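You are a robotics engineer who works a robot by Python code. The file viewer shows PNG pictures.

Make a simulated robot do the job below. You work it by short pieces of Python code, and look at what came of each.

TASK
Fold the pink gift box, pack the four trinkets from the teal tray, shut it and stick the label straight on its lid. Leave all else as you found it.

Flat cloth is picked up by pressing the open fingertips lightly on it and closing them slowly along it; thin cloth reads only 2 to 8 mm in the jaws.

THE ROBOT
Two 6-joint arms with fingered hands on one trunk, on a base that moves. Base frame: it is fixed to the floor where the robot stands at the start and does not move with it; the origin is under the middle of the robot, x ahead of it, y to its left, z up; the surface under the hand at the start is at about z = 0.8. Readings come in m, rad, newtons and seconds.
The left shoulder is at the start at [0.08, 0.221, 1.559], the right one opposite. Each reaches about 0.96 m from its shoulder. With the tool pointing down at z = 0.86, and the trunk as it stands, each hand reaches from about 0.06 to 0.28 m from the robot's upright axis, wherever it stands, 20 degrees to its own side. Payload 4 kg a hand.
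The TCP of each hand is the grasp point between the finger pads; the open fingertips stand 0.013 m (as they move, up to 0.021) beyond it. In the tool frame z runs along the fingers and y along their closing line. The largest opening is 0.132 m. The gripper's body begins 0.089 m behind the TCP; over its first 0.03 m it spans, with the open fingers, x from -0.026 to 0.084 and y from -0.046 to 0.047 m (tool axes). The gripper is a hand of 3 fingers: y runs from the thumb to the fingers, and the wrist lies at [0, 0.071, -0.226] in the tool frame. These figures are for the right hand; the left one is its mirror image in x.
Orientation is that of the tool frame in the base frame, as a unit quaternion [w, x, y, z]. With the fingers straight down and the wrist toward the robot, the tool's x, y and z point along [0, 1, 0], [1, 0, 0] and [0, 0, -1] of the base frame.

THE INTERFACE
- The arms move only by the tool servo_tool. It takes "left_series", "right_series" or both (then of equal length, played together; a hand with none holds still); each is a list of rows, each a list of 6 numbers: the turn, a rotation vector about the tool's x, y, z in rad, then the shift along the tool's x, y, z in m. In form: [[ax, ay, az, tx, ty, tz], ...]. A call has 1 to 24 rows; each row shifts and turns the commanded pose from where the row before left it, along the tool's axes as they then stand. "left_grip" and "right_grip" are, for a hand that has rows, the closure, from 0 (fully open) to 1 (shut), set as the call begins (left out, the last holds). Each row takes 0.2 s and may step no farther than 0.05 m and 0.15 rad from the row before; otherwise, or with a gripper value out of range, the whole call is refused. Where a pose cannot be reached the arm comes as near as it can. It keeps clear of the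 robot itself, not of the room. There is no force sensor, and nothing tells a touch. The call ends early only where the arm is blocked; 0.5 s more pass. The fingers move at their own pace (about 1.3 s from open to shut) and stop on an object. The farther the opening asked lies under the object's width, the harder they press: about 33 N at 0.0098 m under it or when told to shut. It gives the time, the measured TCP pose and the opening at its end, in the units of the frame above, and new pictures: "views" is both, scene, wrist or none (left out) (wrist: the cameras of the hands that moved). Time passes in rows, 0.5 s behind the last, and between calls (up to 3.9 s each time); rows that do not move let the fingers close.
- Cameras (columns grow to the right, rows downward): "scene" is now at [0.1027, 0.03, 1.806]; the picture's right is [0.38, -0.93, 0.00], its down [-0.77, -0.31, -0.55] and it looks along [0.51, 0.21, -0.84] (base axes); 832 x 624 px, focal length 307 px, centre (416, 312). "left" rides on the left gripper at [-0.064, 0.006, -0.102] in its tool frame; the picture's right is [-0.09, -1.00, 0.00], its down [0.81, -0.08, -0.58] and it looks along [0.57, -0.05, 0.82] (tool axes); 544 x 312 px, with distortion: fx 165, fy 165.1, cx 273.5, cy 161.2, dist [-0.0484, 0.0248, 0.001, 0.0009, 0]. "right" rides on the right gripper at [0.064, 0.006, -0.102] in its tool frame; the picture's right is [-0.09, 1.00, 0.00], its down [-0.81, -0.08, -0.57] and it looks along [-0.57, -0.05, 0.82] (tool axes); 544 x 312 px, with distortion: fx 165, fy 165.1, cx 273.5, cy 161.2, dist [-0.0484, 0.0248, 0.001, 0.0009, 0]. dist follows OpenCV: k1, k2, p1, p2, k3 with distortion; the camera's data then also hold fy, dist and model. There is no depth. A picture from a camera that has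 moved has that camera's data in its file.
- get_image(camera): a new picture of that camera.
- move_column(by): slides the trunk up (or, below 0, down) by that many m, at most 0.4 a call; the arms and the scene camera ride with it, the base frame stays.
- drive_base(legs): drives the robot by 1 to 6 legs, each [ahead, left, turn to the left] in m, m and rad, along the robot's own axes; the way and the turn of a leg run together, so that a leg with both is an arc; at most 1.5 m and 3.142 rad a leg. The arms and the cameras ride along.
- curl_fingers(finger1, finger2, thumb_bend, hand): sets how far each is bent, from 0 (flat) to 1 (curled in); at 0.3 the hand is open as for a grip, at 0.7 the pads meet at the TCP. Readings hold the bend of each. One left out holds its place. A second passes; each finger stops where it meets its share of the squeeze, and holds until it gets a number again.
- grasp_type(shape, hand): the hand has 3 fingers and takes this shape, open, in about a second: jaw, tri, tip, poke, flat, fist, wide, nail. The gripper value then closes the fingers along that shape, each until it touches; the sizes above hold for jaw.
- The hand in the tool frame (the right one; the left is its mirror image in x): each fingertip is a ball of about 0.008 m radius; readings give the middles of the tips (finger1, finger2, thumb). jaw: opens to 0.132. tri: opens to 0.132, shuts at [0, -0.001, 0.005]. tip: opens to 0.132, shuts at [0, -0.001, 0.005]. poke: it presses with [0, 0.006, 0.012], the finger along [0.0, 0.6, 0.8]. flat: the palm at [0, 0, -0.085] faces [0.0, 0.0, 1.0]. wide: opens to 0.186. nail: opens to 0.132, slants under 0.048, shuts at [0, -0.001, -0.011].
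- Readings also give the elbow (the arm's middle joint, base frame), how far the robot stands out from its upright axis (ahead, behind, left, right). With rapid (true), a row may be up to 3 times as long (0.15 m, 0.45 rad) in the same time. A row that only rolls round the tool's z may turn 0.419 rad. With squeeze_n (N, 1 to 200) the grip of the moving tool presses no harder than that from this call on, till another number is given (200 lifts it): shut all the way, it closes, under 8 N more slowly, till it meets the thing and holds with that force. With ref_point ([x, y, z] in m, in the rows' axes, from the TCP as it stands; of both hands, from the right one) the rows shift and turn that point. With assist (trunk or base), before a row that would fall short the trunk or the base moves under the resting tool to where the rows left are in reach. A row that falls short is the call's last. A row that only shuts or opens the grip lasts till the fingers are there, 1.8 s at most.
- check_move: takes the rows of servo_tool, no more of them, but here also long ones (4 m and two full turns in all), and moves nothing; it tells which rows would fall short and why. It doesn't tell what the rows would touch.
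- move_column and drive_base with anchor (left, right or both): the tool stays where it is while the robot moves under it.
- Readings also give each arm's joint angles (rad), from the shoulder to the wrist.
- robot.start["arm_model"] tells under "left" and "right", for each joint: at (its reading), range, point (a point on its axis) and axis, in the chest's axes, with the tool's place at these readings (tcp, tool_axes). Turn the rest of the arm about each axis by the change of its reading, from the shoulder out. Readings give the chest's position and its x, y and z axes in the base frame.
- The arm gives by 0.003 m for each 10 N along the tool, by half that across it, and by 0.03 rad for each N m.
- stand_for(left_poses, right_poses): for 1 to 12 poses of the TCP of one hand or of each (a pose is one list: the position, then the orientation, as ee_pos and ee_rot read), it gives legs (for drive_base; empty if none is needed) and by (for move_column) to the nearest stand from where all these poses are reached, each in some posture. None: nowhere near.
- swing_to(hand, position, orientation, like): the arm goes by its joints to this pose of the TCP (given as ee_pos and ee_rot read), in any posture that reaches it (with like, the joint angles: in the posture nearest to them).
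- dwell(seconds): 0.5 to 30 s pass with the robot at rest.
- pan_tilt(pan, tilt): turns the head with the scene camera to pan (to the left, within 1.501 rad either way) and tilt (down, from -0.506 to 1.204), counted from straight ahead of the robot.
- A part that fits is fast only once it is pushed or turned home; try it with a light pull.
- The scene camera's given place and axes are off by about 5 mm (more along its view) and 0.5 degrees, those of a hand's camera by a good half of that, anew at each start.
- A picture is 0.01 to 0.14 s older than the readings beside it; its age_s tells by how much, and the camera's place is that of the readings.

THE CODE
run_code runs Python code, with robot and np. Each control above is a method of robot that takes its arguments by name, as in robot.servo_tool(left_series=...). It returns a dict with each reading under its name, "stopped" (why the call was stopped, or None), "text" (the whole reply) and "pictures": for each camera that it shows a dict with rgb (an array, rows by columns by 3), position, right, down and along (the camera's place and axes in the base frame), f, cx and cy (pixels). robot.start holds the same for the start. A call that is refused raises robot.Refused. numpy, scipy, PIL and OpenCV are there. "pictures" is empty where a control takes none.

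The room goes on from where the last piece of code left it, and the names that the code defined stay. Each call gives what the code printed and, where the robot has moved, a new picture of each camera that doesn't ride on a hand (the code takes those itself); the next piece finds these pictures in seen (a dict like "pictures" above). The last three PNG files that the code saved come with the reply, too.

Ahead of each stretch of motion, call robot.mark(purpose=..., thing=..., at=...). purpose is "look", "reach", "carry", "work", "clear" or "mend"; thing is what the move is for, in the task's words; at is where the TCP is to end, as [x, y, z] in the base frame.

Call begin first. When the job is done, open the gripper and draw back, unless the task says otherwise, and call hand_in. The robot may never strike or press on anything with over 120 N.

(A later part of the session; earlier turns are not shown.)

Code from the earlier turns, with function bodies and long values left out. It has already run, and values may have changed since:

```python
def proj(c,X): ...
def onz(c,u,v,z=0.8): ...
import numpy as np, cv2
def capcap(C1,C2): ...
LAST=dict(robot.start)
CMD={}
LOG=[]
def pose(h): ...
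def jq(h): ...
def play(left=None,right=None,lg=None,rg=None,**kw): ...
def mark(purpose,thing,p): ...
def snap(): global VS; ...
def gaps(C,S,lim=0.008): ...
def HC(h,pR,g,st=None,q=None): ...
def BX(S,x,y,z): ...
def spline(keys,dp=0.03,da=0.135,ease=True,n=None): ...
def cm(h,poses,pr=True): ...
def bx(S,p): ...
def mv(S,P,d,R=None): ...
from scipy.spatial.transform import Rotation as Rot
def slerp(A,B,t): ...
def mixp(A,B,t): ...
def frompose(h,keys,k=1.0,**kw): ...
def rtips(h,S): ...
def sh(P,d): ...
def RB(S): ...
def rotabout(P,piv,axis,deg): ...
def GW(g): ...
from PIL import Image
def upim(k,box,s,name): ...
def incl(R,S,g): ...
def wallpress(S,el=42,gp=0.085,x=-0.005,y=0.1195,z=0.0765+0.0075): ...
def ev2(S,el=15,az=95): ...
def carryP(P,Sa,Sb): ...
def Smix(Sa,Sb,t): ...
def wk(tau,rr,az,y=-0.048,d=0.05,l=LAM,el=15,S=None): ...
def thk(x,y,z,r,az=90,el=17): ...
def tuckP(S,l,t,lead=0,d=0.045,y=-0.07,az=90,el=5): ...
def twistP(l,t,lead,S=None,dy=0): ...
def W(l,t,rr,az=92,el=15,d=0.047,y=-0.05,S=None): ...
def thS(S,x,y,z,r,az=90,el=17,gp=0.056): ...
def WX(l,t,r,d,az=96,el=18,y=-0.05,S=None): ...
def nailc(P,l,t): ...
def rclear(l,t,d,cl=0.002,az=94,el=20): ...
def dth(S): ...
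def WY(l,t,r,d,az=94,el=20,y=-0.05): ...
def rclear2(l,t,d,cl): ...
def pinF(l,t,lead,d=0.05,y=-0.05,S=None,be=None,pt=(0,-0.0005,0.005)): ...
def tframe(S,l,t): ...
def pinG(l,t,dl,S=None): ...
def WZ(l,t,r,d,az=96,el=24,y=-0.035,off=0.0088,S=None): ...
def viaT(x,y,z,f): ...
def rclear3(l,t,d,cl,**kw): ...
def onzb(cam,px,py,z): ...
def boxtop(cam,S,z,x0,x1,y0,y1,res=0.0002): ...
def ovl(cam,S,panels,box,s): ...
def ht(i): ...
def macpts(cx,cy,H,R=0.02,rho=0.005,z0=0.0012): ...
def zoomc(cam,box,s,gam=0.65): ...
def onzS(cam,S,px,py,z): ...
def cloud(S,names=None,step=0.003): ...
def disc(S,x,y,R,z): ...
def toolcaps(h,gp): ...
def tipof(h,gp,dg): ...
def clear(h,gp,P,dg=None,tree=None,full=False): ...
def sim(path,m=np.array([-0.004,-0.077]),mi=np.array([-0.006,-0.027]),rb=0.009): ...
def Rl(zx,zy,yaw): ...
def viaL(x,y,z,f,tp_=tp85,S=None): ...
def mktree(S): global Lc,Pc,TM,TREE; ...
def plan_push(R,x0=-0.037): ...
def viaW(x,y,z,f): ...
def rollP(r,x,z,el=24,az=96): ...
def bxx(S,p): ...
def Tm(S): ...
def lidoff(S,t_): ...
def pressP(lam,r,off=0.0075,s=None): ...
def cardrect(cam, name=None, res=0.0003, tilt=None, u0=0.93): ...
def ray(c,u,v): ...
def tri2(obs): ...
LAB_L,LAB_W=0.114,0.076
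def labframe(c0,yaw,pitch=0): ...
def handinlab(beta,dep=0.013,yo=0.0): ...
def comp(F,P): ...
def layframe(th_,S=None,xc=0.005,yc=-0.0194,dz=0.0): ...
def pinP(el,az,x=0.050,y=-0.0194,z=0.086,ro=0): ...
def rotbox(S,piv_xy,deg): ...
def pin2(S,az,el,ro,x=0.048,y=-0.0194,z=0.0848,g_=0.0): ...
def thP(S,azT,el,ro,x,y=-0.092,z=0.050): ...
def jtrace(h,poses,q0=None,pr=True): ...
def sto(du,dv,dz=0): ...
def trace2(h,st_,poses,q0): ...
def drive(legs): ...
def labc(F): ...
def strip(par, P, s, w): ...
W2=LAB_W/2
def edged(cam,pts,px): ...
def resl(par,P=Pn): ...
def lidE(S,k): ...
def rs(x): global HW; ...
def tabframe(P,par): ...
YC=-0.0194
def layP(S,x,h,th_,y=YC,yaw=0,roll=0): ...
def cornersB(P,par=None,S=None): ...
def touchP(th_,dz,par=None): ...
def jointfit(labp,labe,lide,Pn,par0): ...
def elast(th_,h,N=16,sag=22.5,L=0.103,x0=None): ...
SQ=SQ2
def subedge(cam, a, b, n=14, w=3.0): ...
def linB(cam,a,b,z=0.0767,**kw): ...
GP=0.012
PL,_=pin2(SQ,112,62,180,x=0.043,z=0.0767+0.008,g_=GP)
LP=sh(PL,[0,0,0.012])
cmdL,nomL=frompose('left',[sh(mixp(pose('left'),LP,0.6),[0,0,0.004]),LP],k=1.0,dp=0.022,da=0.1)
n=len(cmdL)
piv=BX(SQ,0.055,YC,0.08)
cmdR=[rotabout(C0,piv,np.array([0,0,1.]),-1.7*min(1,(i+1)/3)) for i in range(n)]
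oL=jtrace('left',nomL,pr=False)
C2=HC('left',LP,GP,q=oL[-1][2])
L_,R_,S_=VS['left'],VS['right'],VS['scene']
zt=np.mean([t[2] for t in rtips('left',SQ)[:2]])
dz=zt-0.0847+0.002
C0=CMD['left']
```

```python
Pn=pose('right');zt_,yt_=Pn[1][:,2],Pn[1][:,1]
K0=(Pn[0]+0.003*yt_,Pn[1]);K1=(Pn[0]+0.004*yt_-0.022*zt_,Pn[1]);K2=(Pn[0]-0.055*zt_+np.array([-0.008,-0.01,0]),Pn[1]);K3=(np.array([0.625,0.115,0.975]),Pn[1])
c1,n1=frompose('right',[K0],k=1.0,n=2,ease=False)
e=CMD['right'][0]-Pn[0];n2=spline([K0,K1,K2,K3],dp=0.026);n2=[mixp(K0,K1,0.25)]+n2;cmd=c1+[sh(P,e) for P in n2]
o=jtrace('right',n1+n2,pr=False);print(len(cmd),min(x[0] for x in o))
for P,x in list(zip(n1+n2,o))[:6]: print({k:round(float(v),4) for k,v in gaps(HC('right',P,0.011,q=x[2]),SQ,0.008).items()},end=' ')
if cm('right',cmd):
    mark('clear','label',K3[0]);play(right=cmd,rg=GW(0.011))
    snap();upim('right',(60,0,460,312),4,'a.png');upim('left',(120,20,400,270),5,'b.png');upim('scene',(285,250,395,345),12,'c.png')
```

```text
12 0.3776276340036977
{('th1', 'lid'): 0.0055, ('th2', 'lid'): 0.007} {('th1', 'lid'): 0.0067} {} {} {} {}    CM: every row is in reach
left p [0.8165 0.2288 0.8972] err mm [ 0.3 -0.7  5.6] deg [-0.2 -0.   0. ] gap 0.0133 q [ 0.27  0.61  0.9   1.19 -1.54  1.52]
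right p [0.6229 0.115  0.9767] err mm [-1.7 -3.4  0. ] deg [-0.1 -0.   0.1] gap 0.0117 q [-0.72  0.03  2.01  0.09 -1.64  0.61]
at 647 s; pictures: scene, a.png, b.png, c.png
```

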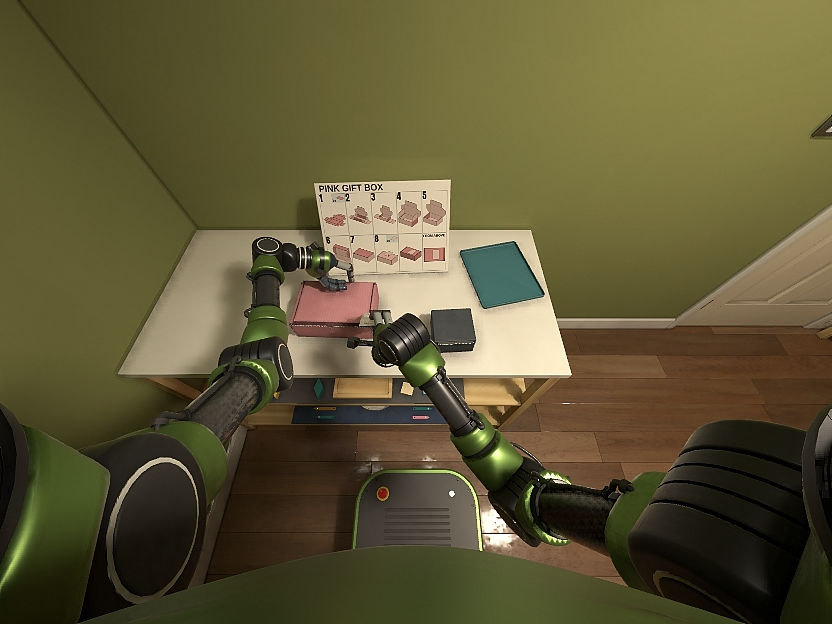

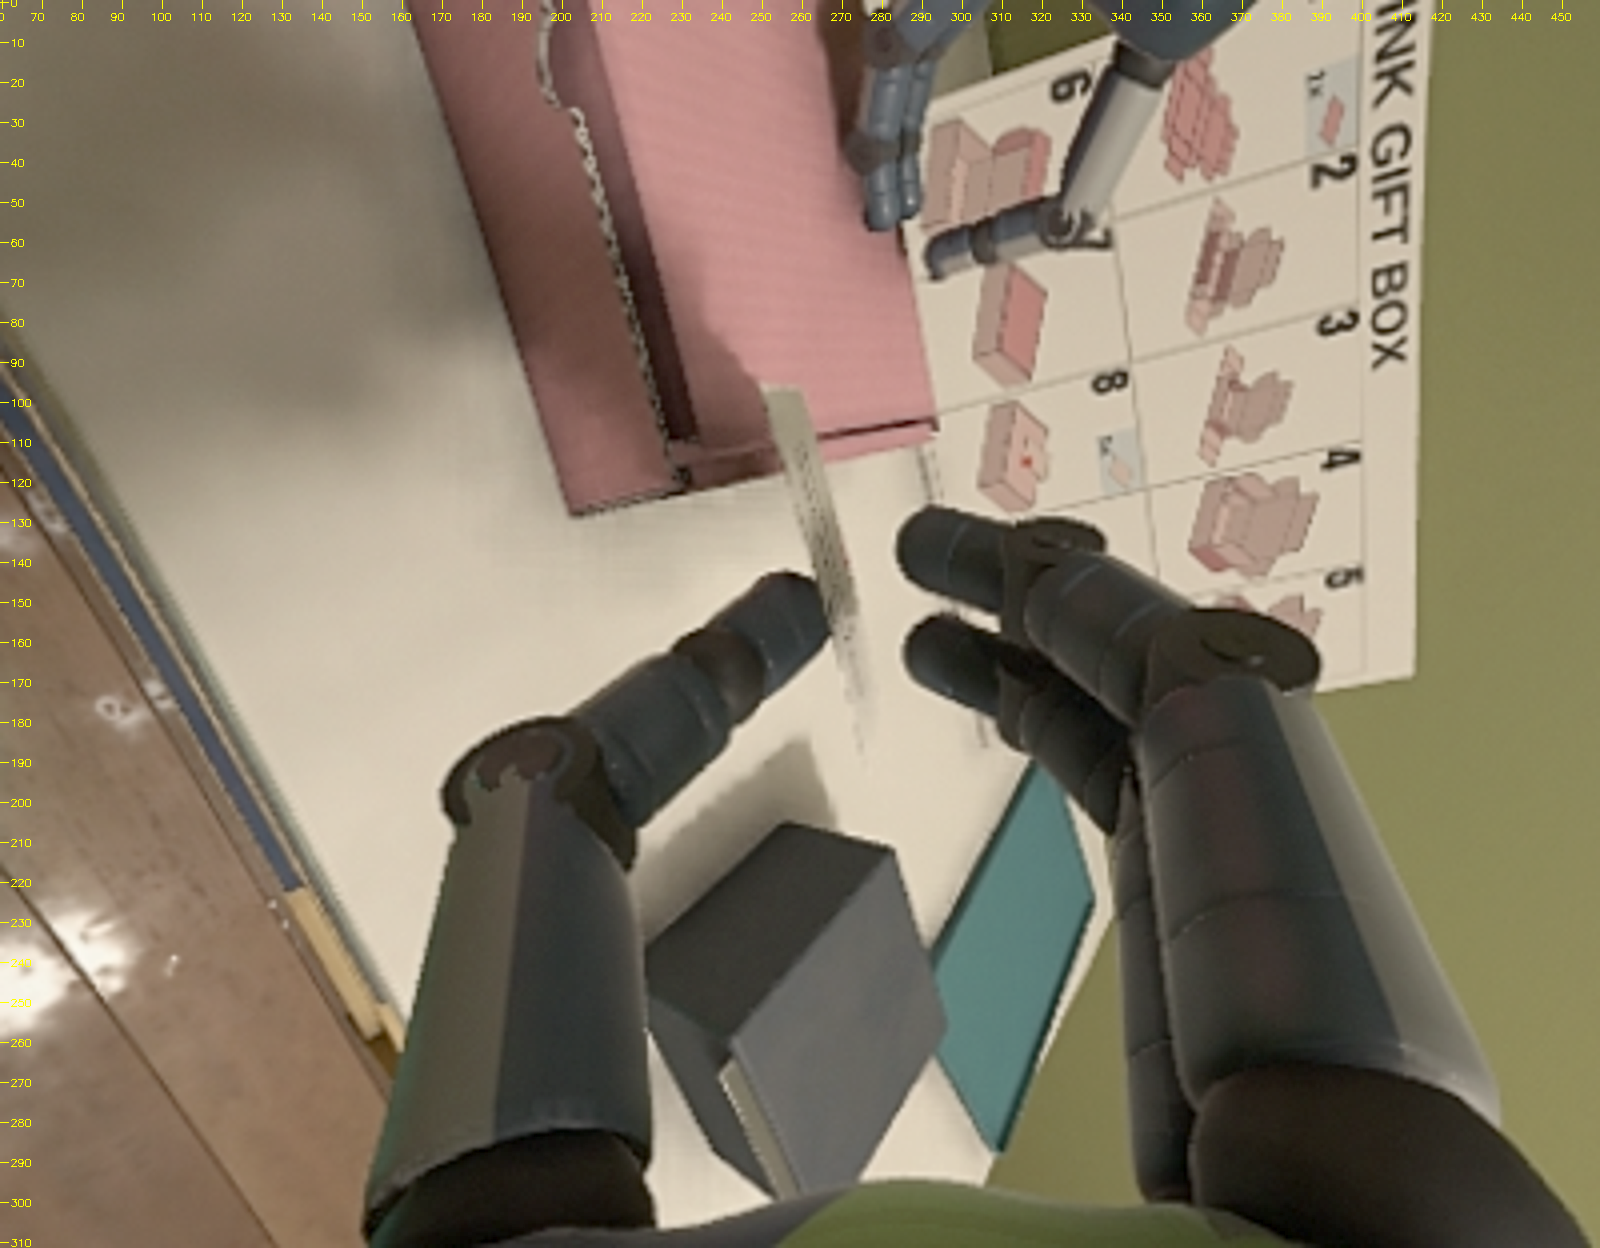

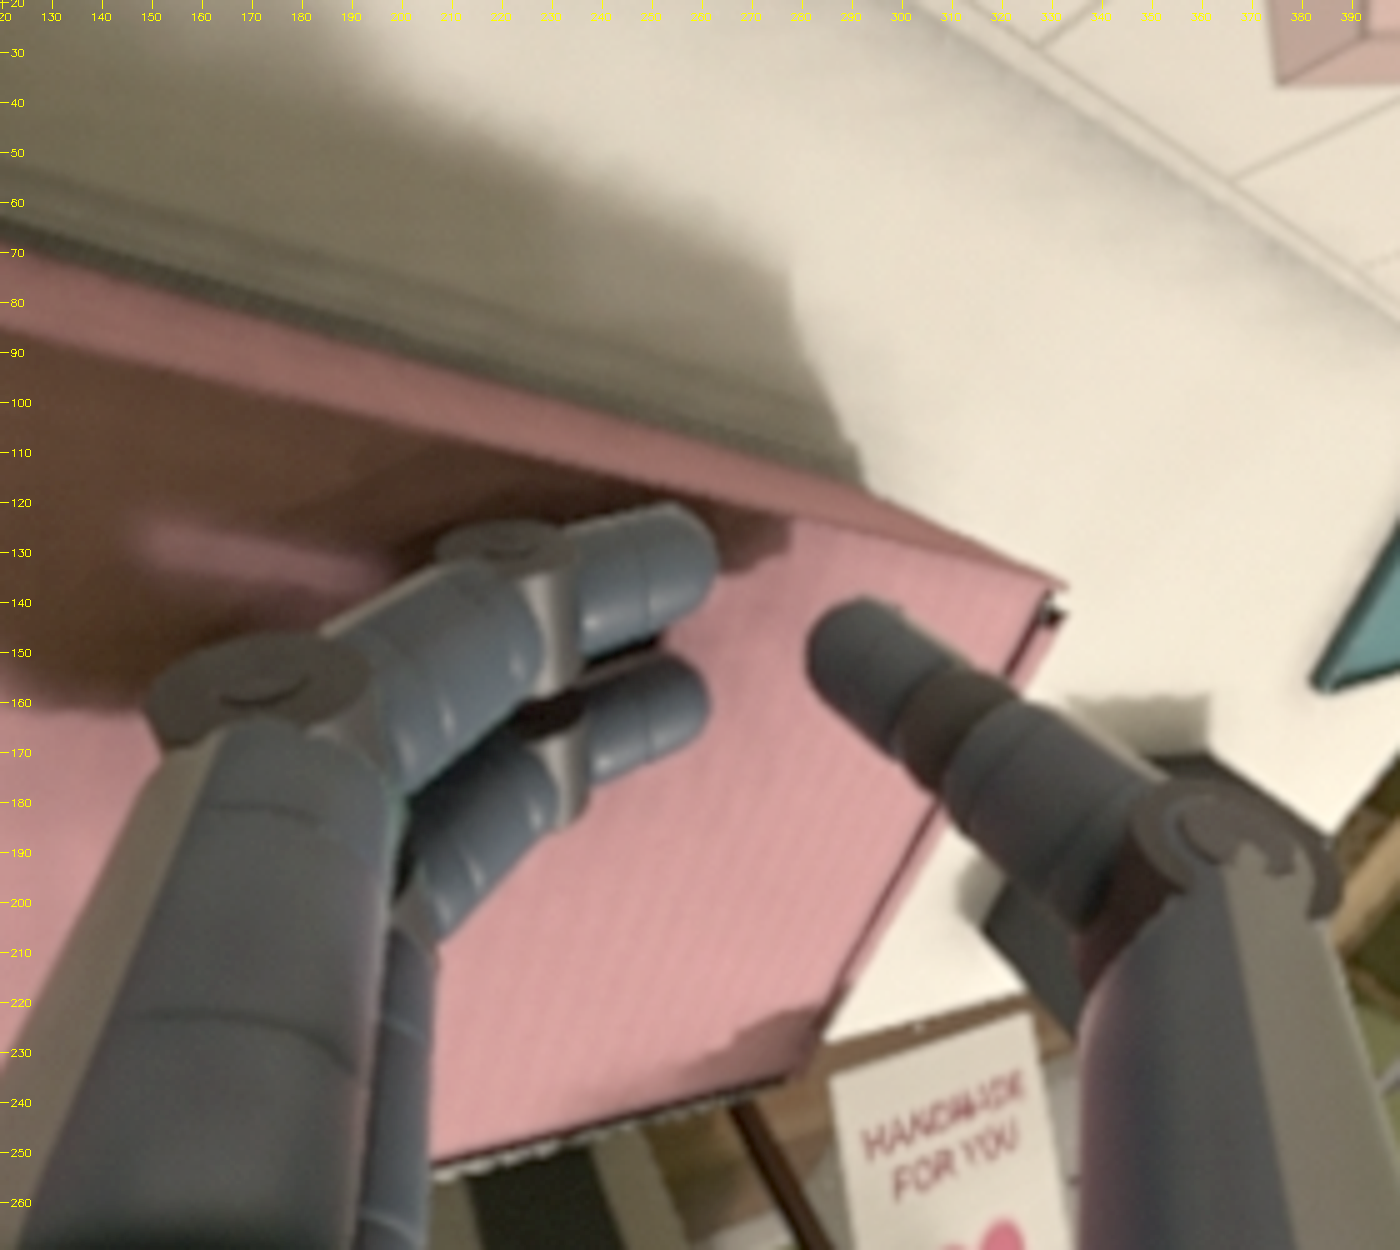

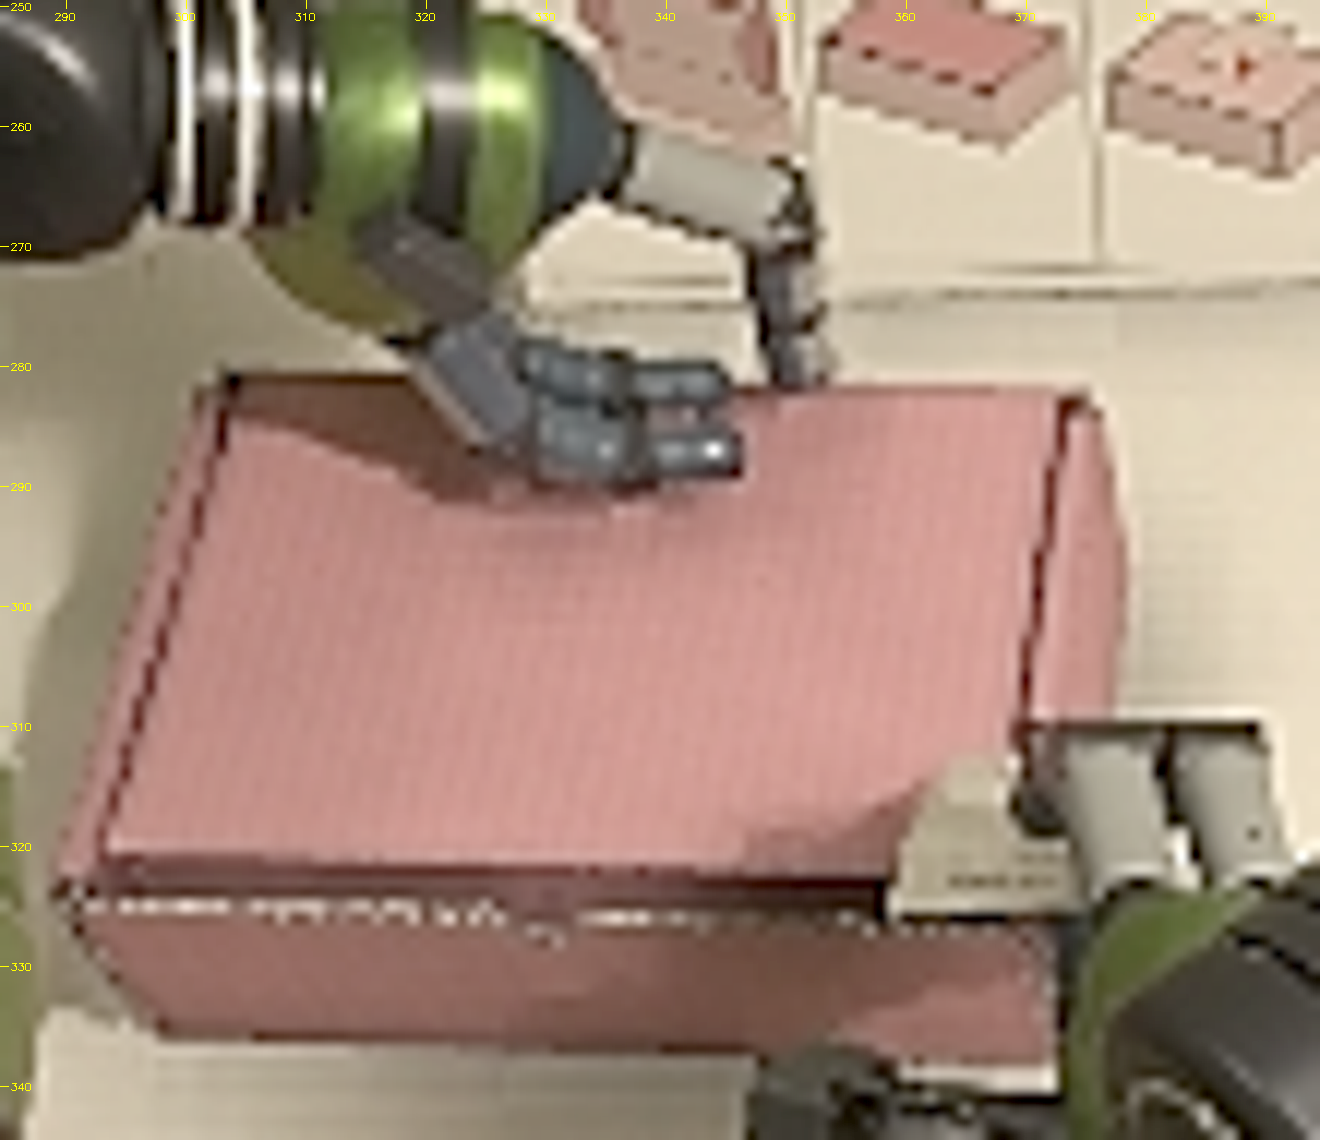

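```python
upim('right',(235,85,305,215),10,'a.png');upim('left',(260,200,380,312),11,'b.png');upim('scene',(345,300,400,345),22,'c.png')
print(LAST['right_fingertips'],LAST['right_bend'],LAST['left_fingertips'])
print(type(LOG),len(LOG),type(LOG[-1]));print(str(LOG[-1])[:600])
```

```text
[[0.0117, 0.0137, 0.0055], [-0.0116, 0.0128, 0.0047], [0.0, -0.016, 0.0045]] [0.67, 0.67, 0.66] [[-0.0123, 0.0154, 0.0045], [0.0121, 0.0135, 0.0047], [-0.0001, -0.0149, 0.0042]]
<class 'list'> 270 <class 'dict'>
{'stopped': None, 'text': "t: 647.1\nleft_ee_pos: [0.8477, 0.02, 0.8972]\nleft_ee_rot: [0.003, -0.013, 0.97, -0.244]\nleft_finger_gap: 0.0133\nleft_shape: wide\nleft_bend: [0.66, 0.66, 0.66]\nleft_fingertips: [[-0.0123, 0.0154, 0.0045], [0.0121, 0.0135, 0.0047], [-0.0001, -0.0149, 0.0042]]\nleft_joint angles: [0.272, 0.614, 0.0, 0.901, 1.192, -1.541, 1.524]\nleft_elbow: [0.5025, 0.182, 1.1204]\nright_ee_pos: [0.632, -0.0424, 0.9767]\nright_ee_rot: [0.259, 0.687, 0.538, 0.413]\nright_finger_gap: 0.0117\nright_shape: wide\nright_bend: [0.67, 0.67, 0.66]\nright_fingertips: [[0.0117, 0.0137, 0.005
at 647 s; pictures: a.png, b.png, c.png
```

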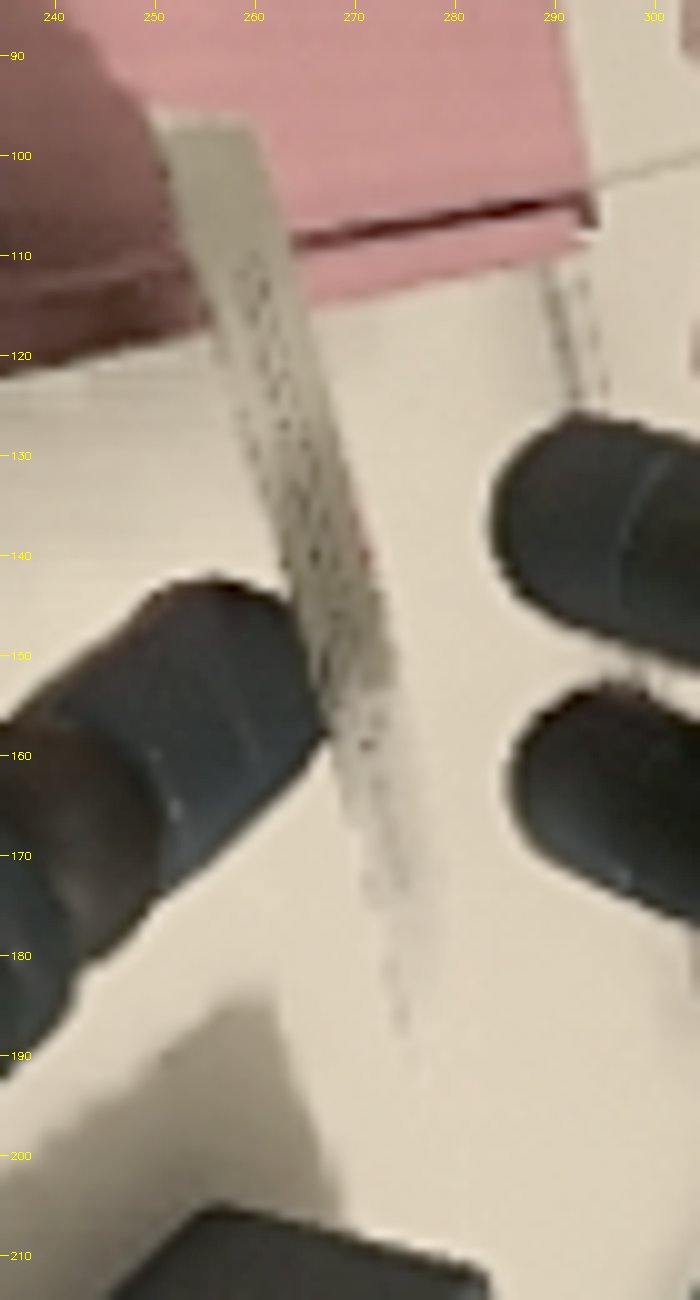

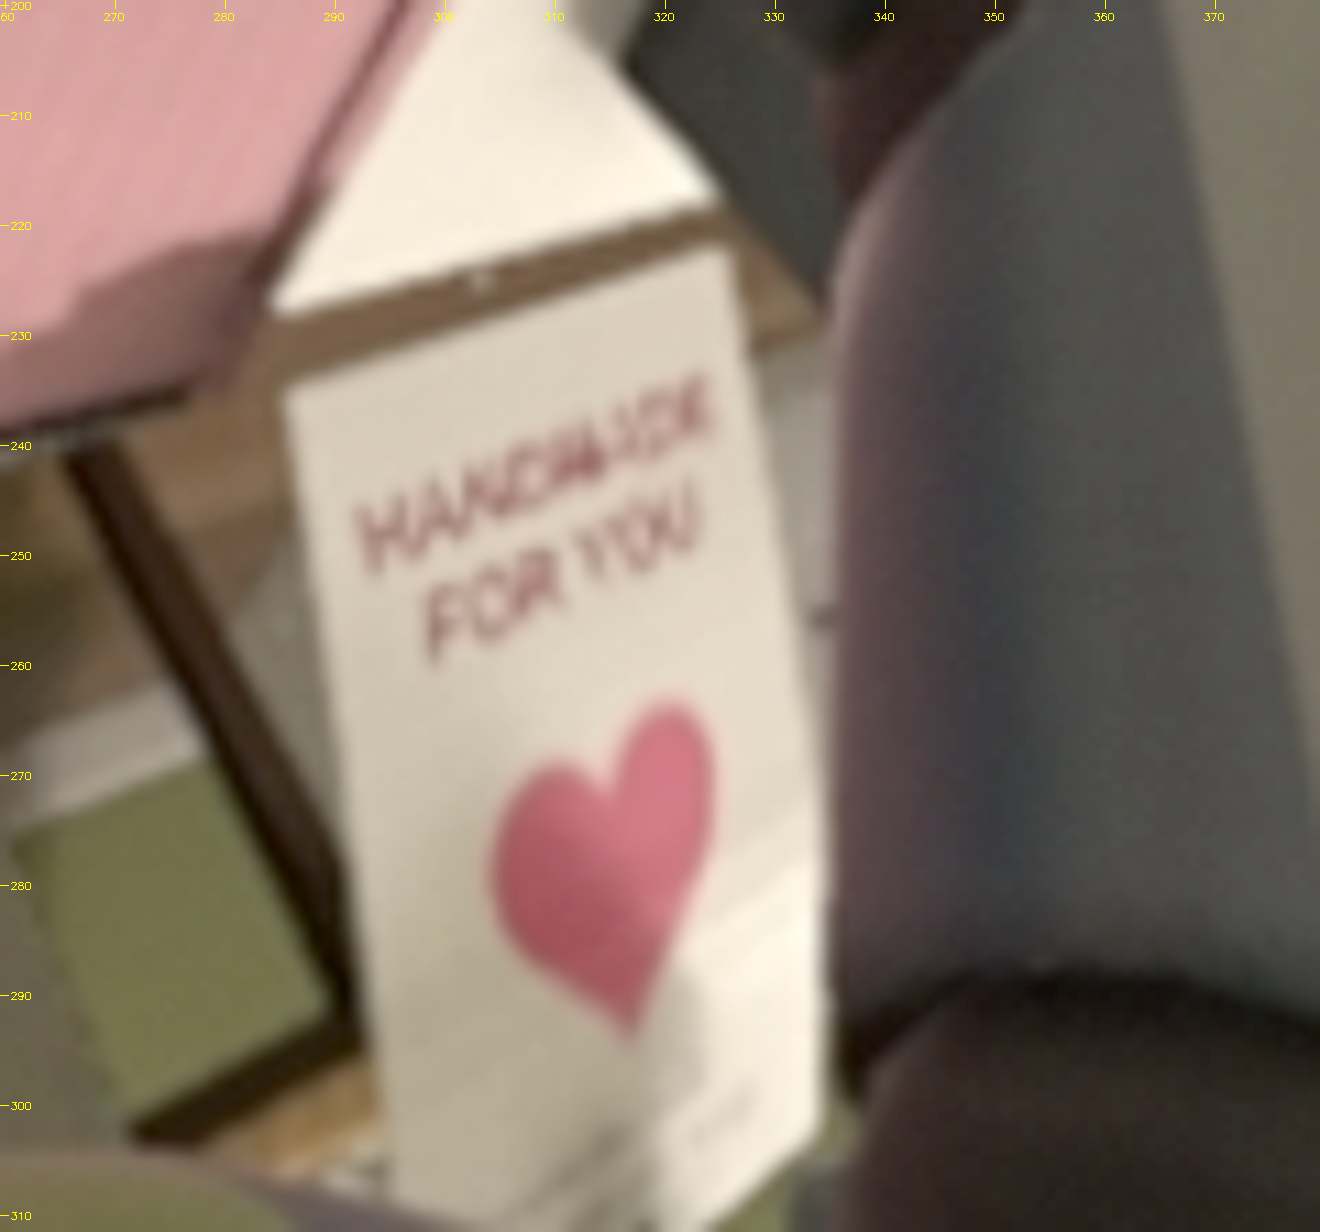

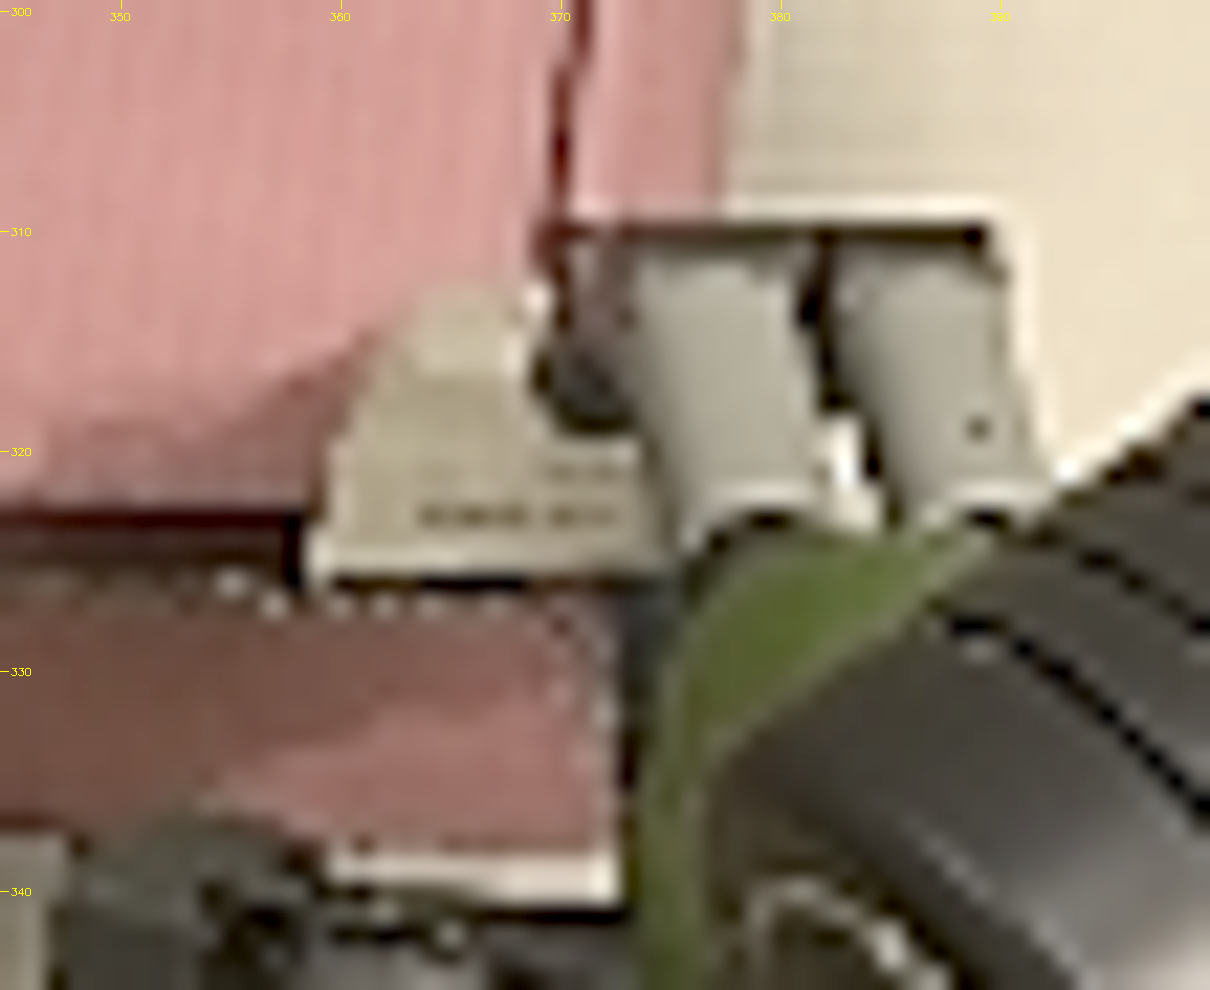

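```python
R_,S_,L_=VS['right'],VS['scene'],VS['left'];Pn=pose('right');CAMP={k:np.array(VS[k]['position']) for k in VS}
labp=[('right',0,W2,(249.7,95.5)),('right',0,-W2,(276,192)),('scene',0,W2,(358.4,325.7)),('left',LAB_L,W2,(285.5,235)),('left',LAB_L,-W2,(325.6,221.3)),('left',0,-W2,(334,302.5))]
labe=[('left','L',(289.5,265)),('left','L',(294.5,300)),('left','R',(330,245)),('left','R',(334.5,275)),('right','L',(259.5,96.5)),('scene','L',(361.3,317)),('scene','L',(363.5,313))]
lide=[('left','B',(125,86)),('left','B',(200,103.5)),('left','B',(290,126)),('left','B',(325,135.5)),('left','F',(210,251.5)),('left','F',(270,235.8)),('left','R',(326,141)),('left','R',(303,182)),('left','R',(284.5,220)),
 ('scene','B',(310,280.7)),('scene','B',(370,281.8)),('scene','F',(297,320.5)),('scene','F',(330,321.7)),('scene','F',(355,322.5)),('scene','L',(302.5,288)),('scene','L',(294.5,317)),('scene','R',(372.3,286)),('scene','R',(369.5,307)),
 ('right','B',(287.5,68)),('right','B',(292.5,100)),('right','R',(288,103.7)),('right','R',(267,107.3)),('right','F',(211,10)),('right','F',(233,104))]
SQ_old=dict(SQ);SQ.update(u=0.755,yaw=-2.0)
PAR3,SQ3=jointfit(labp,labe,lide,Pn,np.array([0,0,-7,-6,-8,0,15.]))
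print({k:round(float(SQ3[k]),4) for k in ('u','v','yaw')})
print(np.round(cornersB(Pn,PAR3,SQ3),4))
T3=tabframe(Pn,PAR3);tt=Pn[0]+Pn[1]@np.array(LAST['right_fingertips'][2]);print('thumb in tab frame',np.round(T3[1].T@(tt-T3[0]),4),np.round(Rot.from_matrix(RB(SQ3).T@T3[1]).as_euler('ZYX',degrees=True),2))
prev=None
for L in LOG:
    if 't' not in L: continue
    if prev:
        for h in ('left','right'):
            a,b=prev[h+'_finger_gap'],L[h+'_finger_gap']
            if b-a>0.006 and L['t']-prev['t']<2.0: print(h,round(prev['t'],1),round(L['t']-prev['t'],2),a,b)
    prev=L
```

```text
[ 6.9   5.8  -5.97 -8.57 -9.76  9.93 20.16  0.32  1.22 -0.75]
[[ 0.46 -1.27 -0.95  0.52  0.07 -0.21]
 [ 0.41  0.91 -0.93 -0.2   0.03  0.05]
 [-0.35  1.28  2.11 -0.    0.5   0.1 ]]
[-0.1 -0.1  0.2 -0.2  0.5 -0.2  0.   0.2 -0.1  0.4  0.  -0.3 -0.5  0.3  0.1  0.1  0.1 -0.2 -0.4  0.3 -0.5 -0.1  0.5  0.4 -0.2 -0.1  0.9 -0.8  0.3 -0.3 -0.2 -0.   0.  -0.2 -0.9  0.2 -0.1  0.1  0.5  0.7 -0.1 -0.9  0.4]
{'u': 0.7553, 'v': 0.2647, 'yaw': -2.746}
[[-0.1302 -0.1095  0.1688]
 [-0.1243 -0.1853  0.1684]
 [-0.044  -0.1024  0.0959]
 [-0.0381 -0.1781  0.0955]]
thumb in tab frame [-0.0108 -0.0048 -0.0095] [ 4.64 26.45  0.35]
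left 67.2 1.2 0.0945 0.1313
left 245.5 1.2 0.0182 0.0504
right 256.7 1.5 0.0271 0.0493
left 265.1 1.4 0.0104 0.0236
left 279.4 1.9 0.0227 0.0483
right 309.5 1.4 0.1579 0.1704
left 323.3 0.9 0.0106 0.018
left 332.3 1.0 0.0115 0.0202
left 338.9 1.1 0.0453 0.1847
left 354.5 1.4 0.1638 0.1816
right 388.9 1.7 0.0197 0.0325
left 553.5 1.4 0.0131 0.0782
left 554.9 1.6 0.0782 0.0874
right 613.3 1.6 0.049 0.0552
left 641.0 1.6 0.0 0.013
at 647 s; pictures: none, as the robot has not moved
```

```python
SQ=SQ3;PARL=PAR3.copy()
T0=tabframe(Pn,PARL);HT0=(T0[1].T@(Pn[0]-T0[0]),T0[1].T@Pn[1])
PARH=PARL.copy();PARH[6]=22.2
PH=touchP(17,0.012,PARH);print(np.round(cornersB(PH,PARH),4))
cmdR,nomR=frompose('right',[mv(SQ,(PH[0],slerp(Pn[1],PH[1],0.7)),[-0.022,-0.045,0.014]),PH],k=1.0,dp=0.018,da=0.06)
o=jtrace('right',nomR,pr=False);n=len(cmdR);print(n,min(x[0] for x in o))
for P in nomR: print(np.round(cornersB(P,PARH)[2],3),end=' ')
PL,_=pin2(SQ,112,62,180,x=0.043,z=0.0847,g_=GP);LH=mv(SQ,PL,[0.004,0.052,0.034])
cmdL,nomL=frompose('left',[sh(pose('left'),[0,0.003,0.014]),LH],k=0.5,dp=0.018);print(len(cmdL));cmdL=cmdL+[cmdL[-1]]*(n-len(cmdL));nomL=nomL+[nomL[-1]]*(n-len(nomL))
oL=jtrace('left',nomL,pr=False);print(min(x[0] for x in oL),[float(capcap(HC('right',a,0.012,q=x[2]),HC('left',b,0.012,q=y[2]))[0]) for a,x,b,y in zip(nomR,o,nomL,oL)])
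print(gaps(HC('right',PH,0.012,q=o[-1][2]),SQ,0.03));cm('left',cmdL);cm('right',cmdR)
```

```text
[[-0.0325  0.0186  0.1488]
 [-0.0325 -0.0574  0.1488]
 [ 0.0632  0.0186  0.0888]
 [ 0.0632 -0.0574  0.0888]]
10 0.39335150605178937
[-0.037 -0.096  0.095] [-0.022 -0.084  0.096] [-0.008 -0.072  0.097] [ 0.006 -0.059  0.098] [ 0.018 -0.046  0.098] [ 0.03  -0.032  0.098] [ 0.041 -0.018  0.098] [ 0.051 -0.003  0.095] [0.059 0.011 0.091] [0.063 0.019 0.089] 6
0.3932633717482612 [0.089, 0.09, 0.093, 0.098, 0.095, 0.086, 0.075, 0.064, 0.053, 0.048]
{}
   CM: every row is in reach
   CM: every row is in reach
at 647 s; pictures: scene
```

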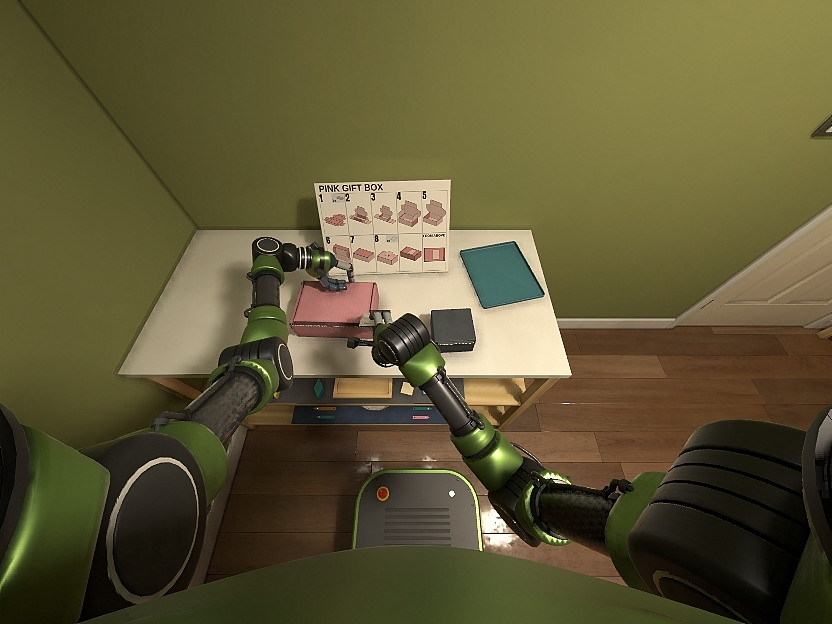

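```python
PH=touchP(17,0.014,PARH)
cmdR,nomR=frompose('right',[mv(SQ,(PH[0],slerp(Pn[1],PH[1],0.7)),[-0.022,-0.045,0.014]),PH],k=1.0,dp=0.018,da=0.06,n=10)
mark('mend','label',PH[0]);play(left=cmdL,right=cmdR)
snap();upim('right',(150,40,420,280),5,'a.png');upim('scene',(285,250,395,345),12,'c.png');upim('left',(130,30,380,280),6,'b.png')
print(np.round(cornersB(pose('right'),PARH),4))
for k in ('left','right','scene'): print(k,np.round(proj(VS[k],strip(PARH,pose('right'),np.array([0,0,LAB_L,LAB_L]),np.array([W2,-W2,W2,-W2]))),1).tolist())
```

```text
left p [0.8059 0.2847 0.9325] err mm [-1.1 -1.2  2.6] deg [ 0.2  0.1 -0.4] gap 0.0128 q [ 0.37  0.59  1.05  1.19 -1.62  1.62]
right p [0.7228 0.2384 0.9591] err mm [-0.7 -3.3  0. ] deg [-0.2  0.5  0.1] gap 0.0135 q [-0.83  0.38  1.42 -0.11 -1.29  0.75]
[[-0.0318  0.0187  0.1506]
 [-0.0316 -0.0573  0.1509]
 [ 0.0635  0.0187  0.0899]
 [ 0.0637 -0.0573  0.0902]]
left [[246.8, 248.2], [306.5, 234.0], [259.9, 117.1], [314.8, 135.0]]
right [[251.4, 92.4], [278.7, 190.4], [255.9, 100.5], [270.5, 153.9]]
scene [[318.6, 296.2], [345.8, 297.0], [330.3, 282.5], [354.5, 283.1]]
at 650 s; pictures: scene, a.png, c.png, b.png
```

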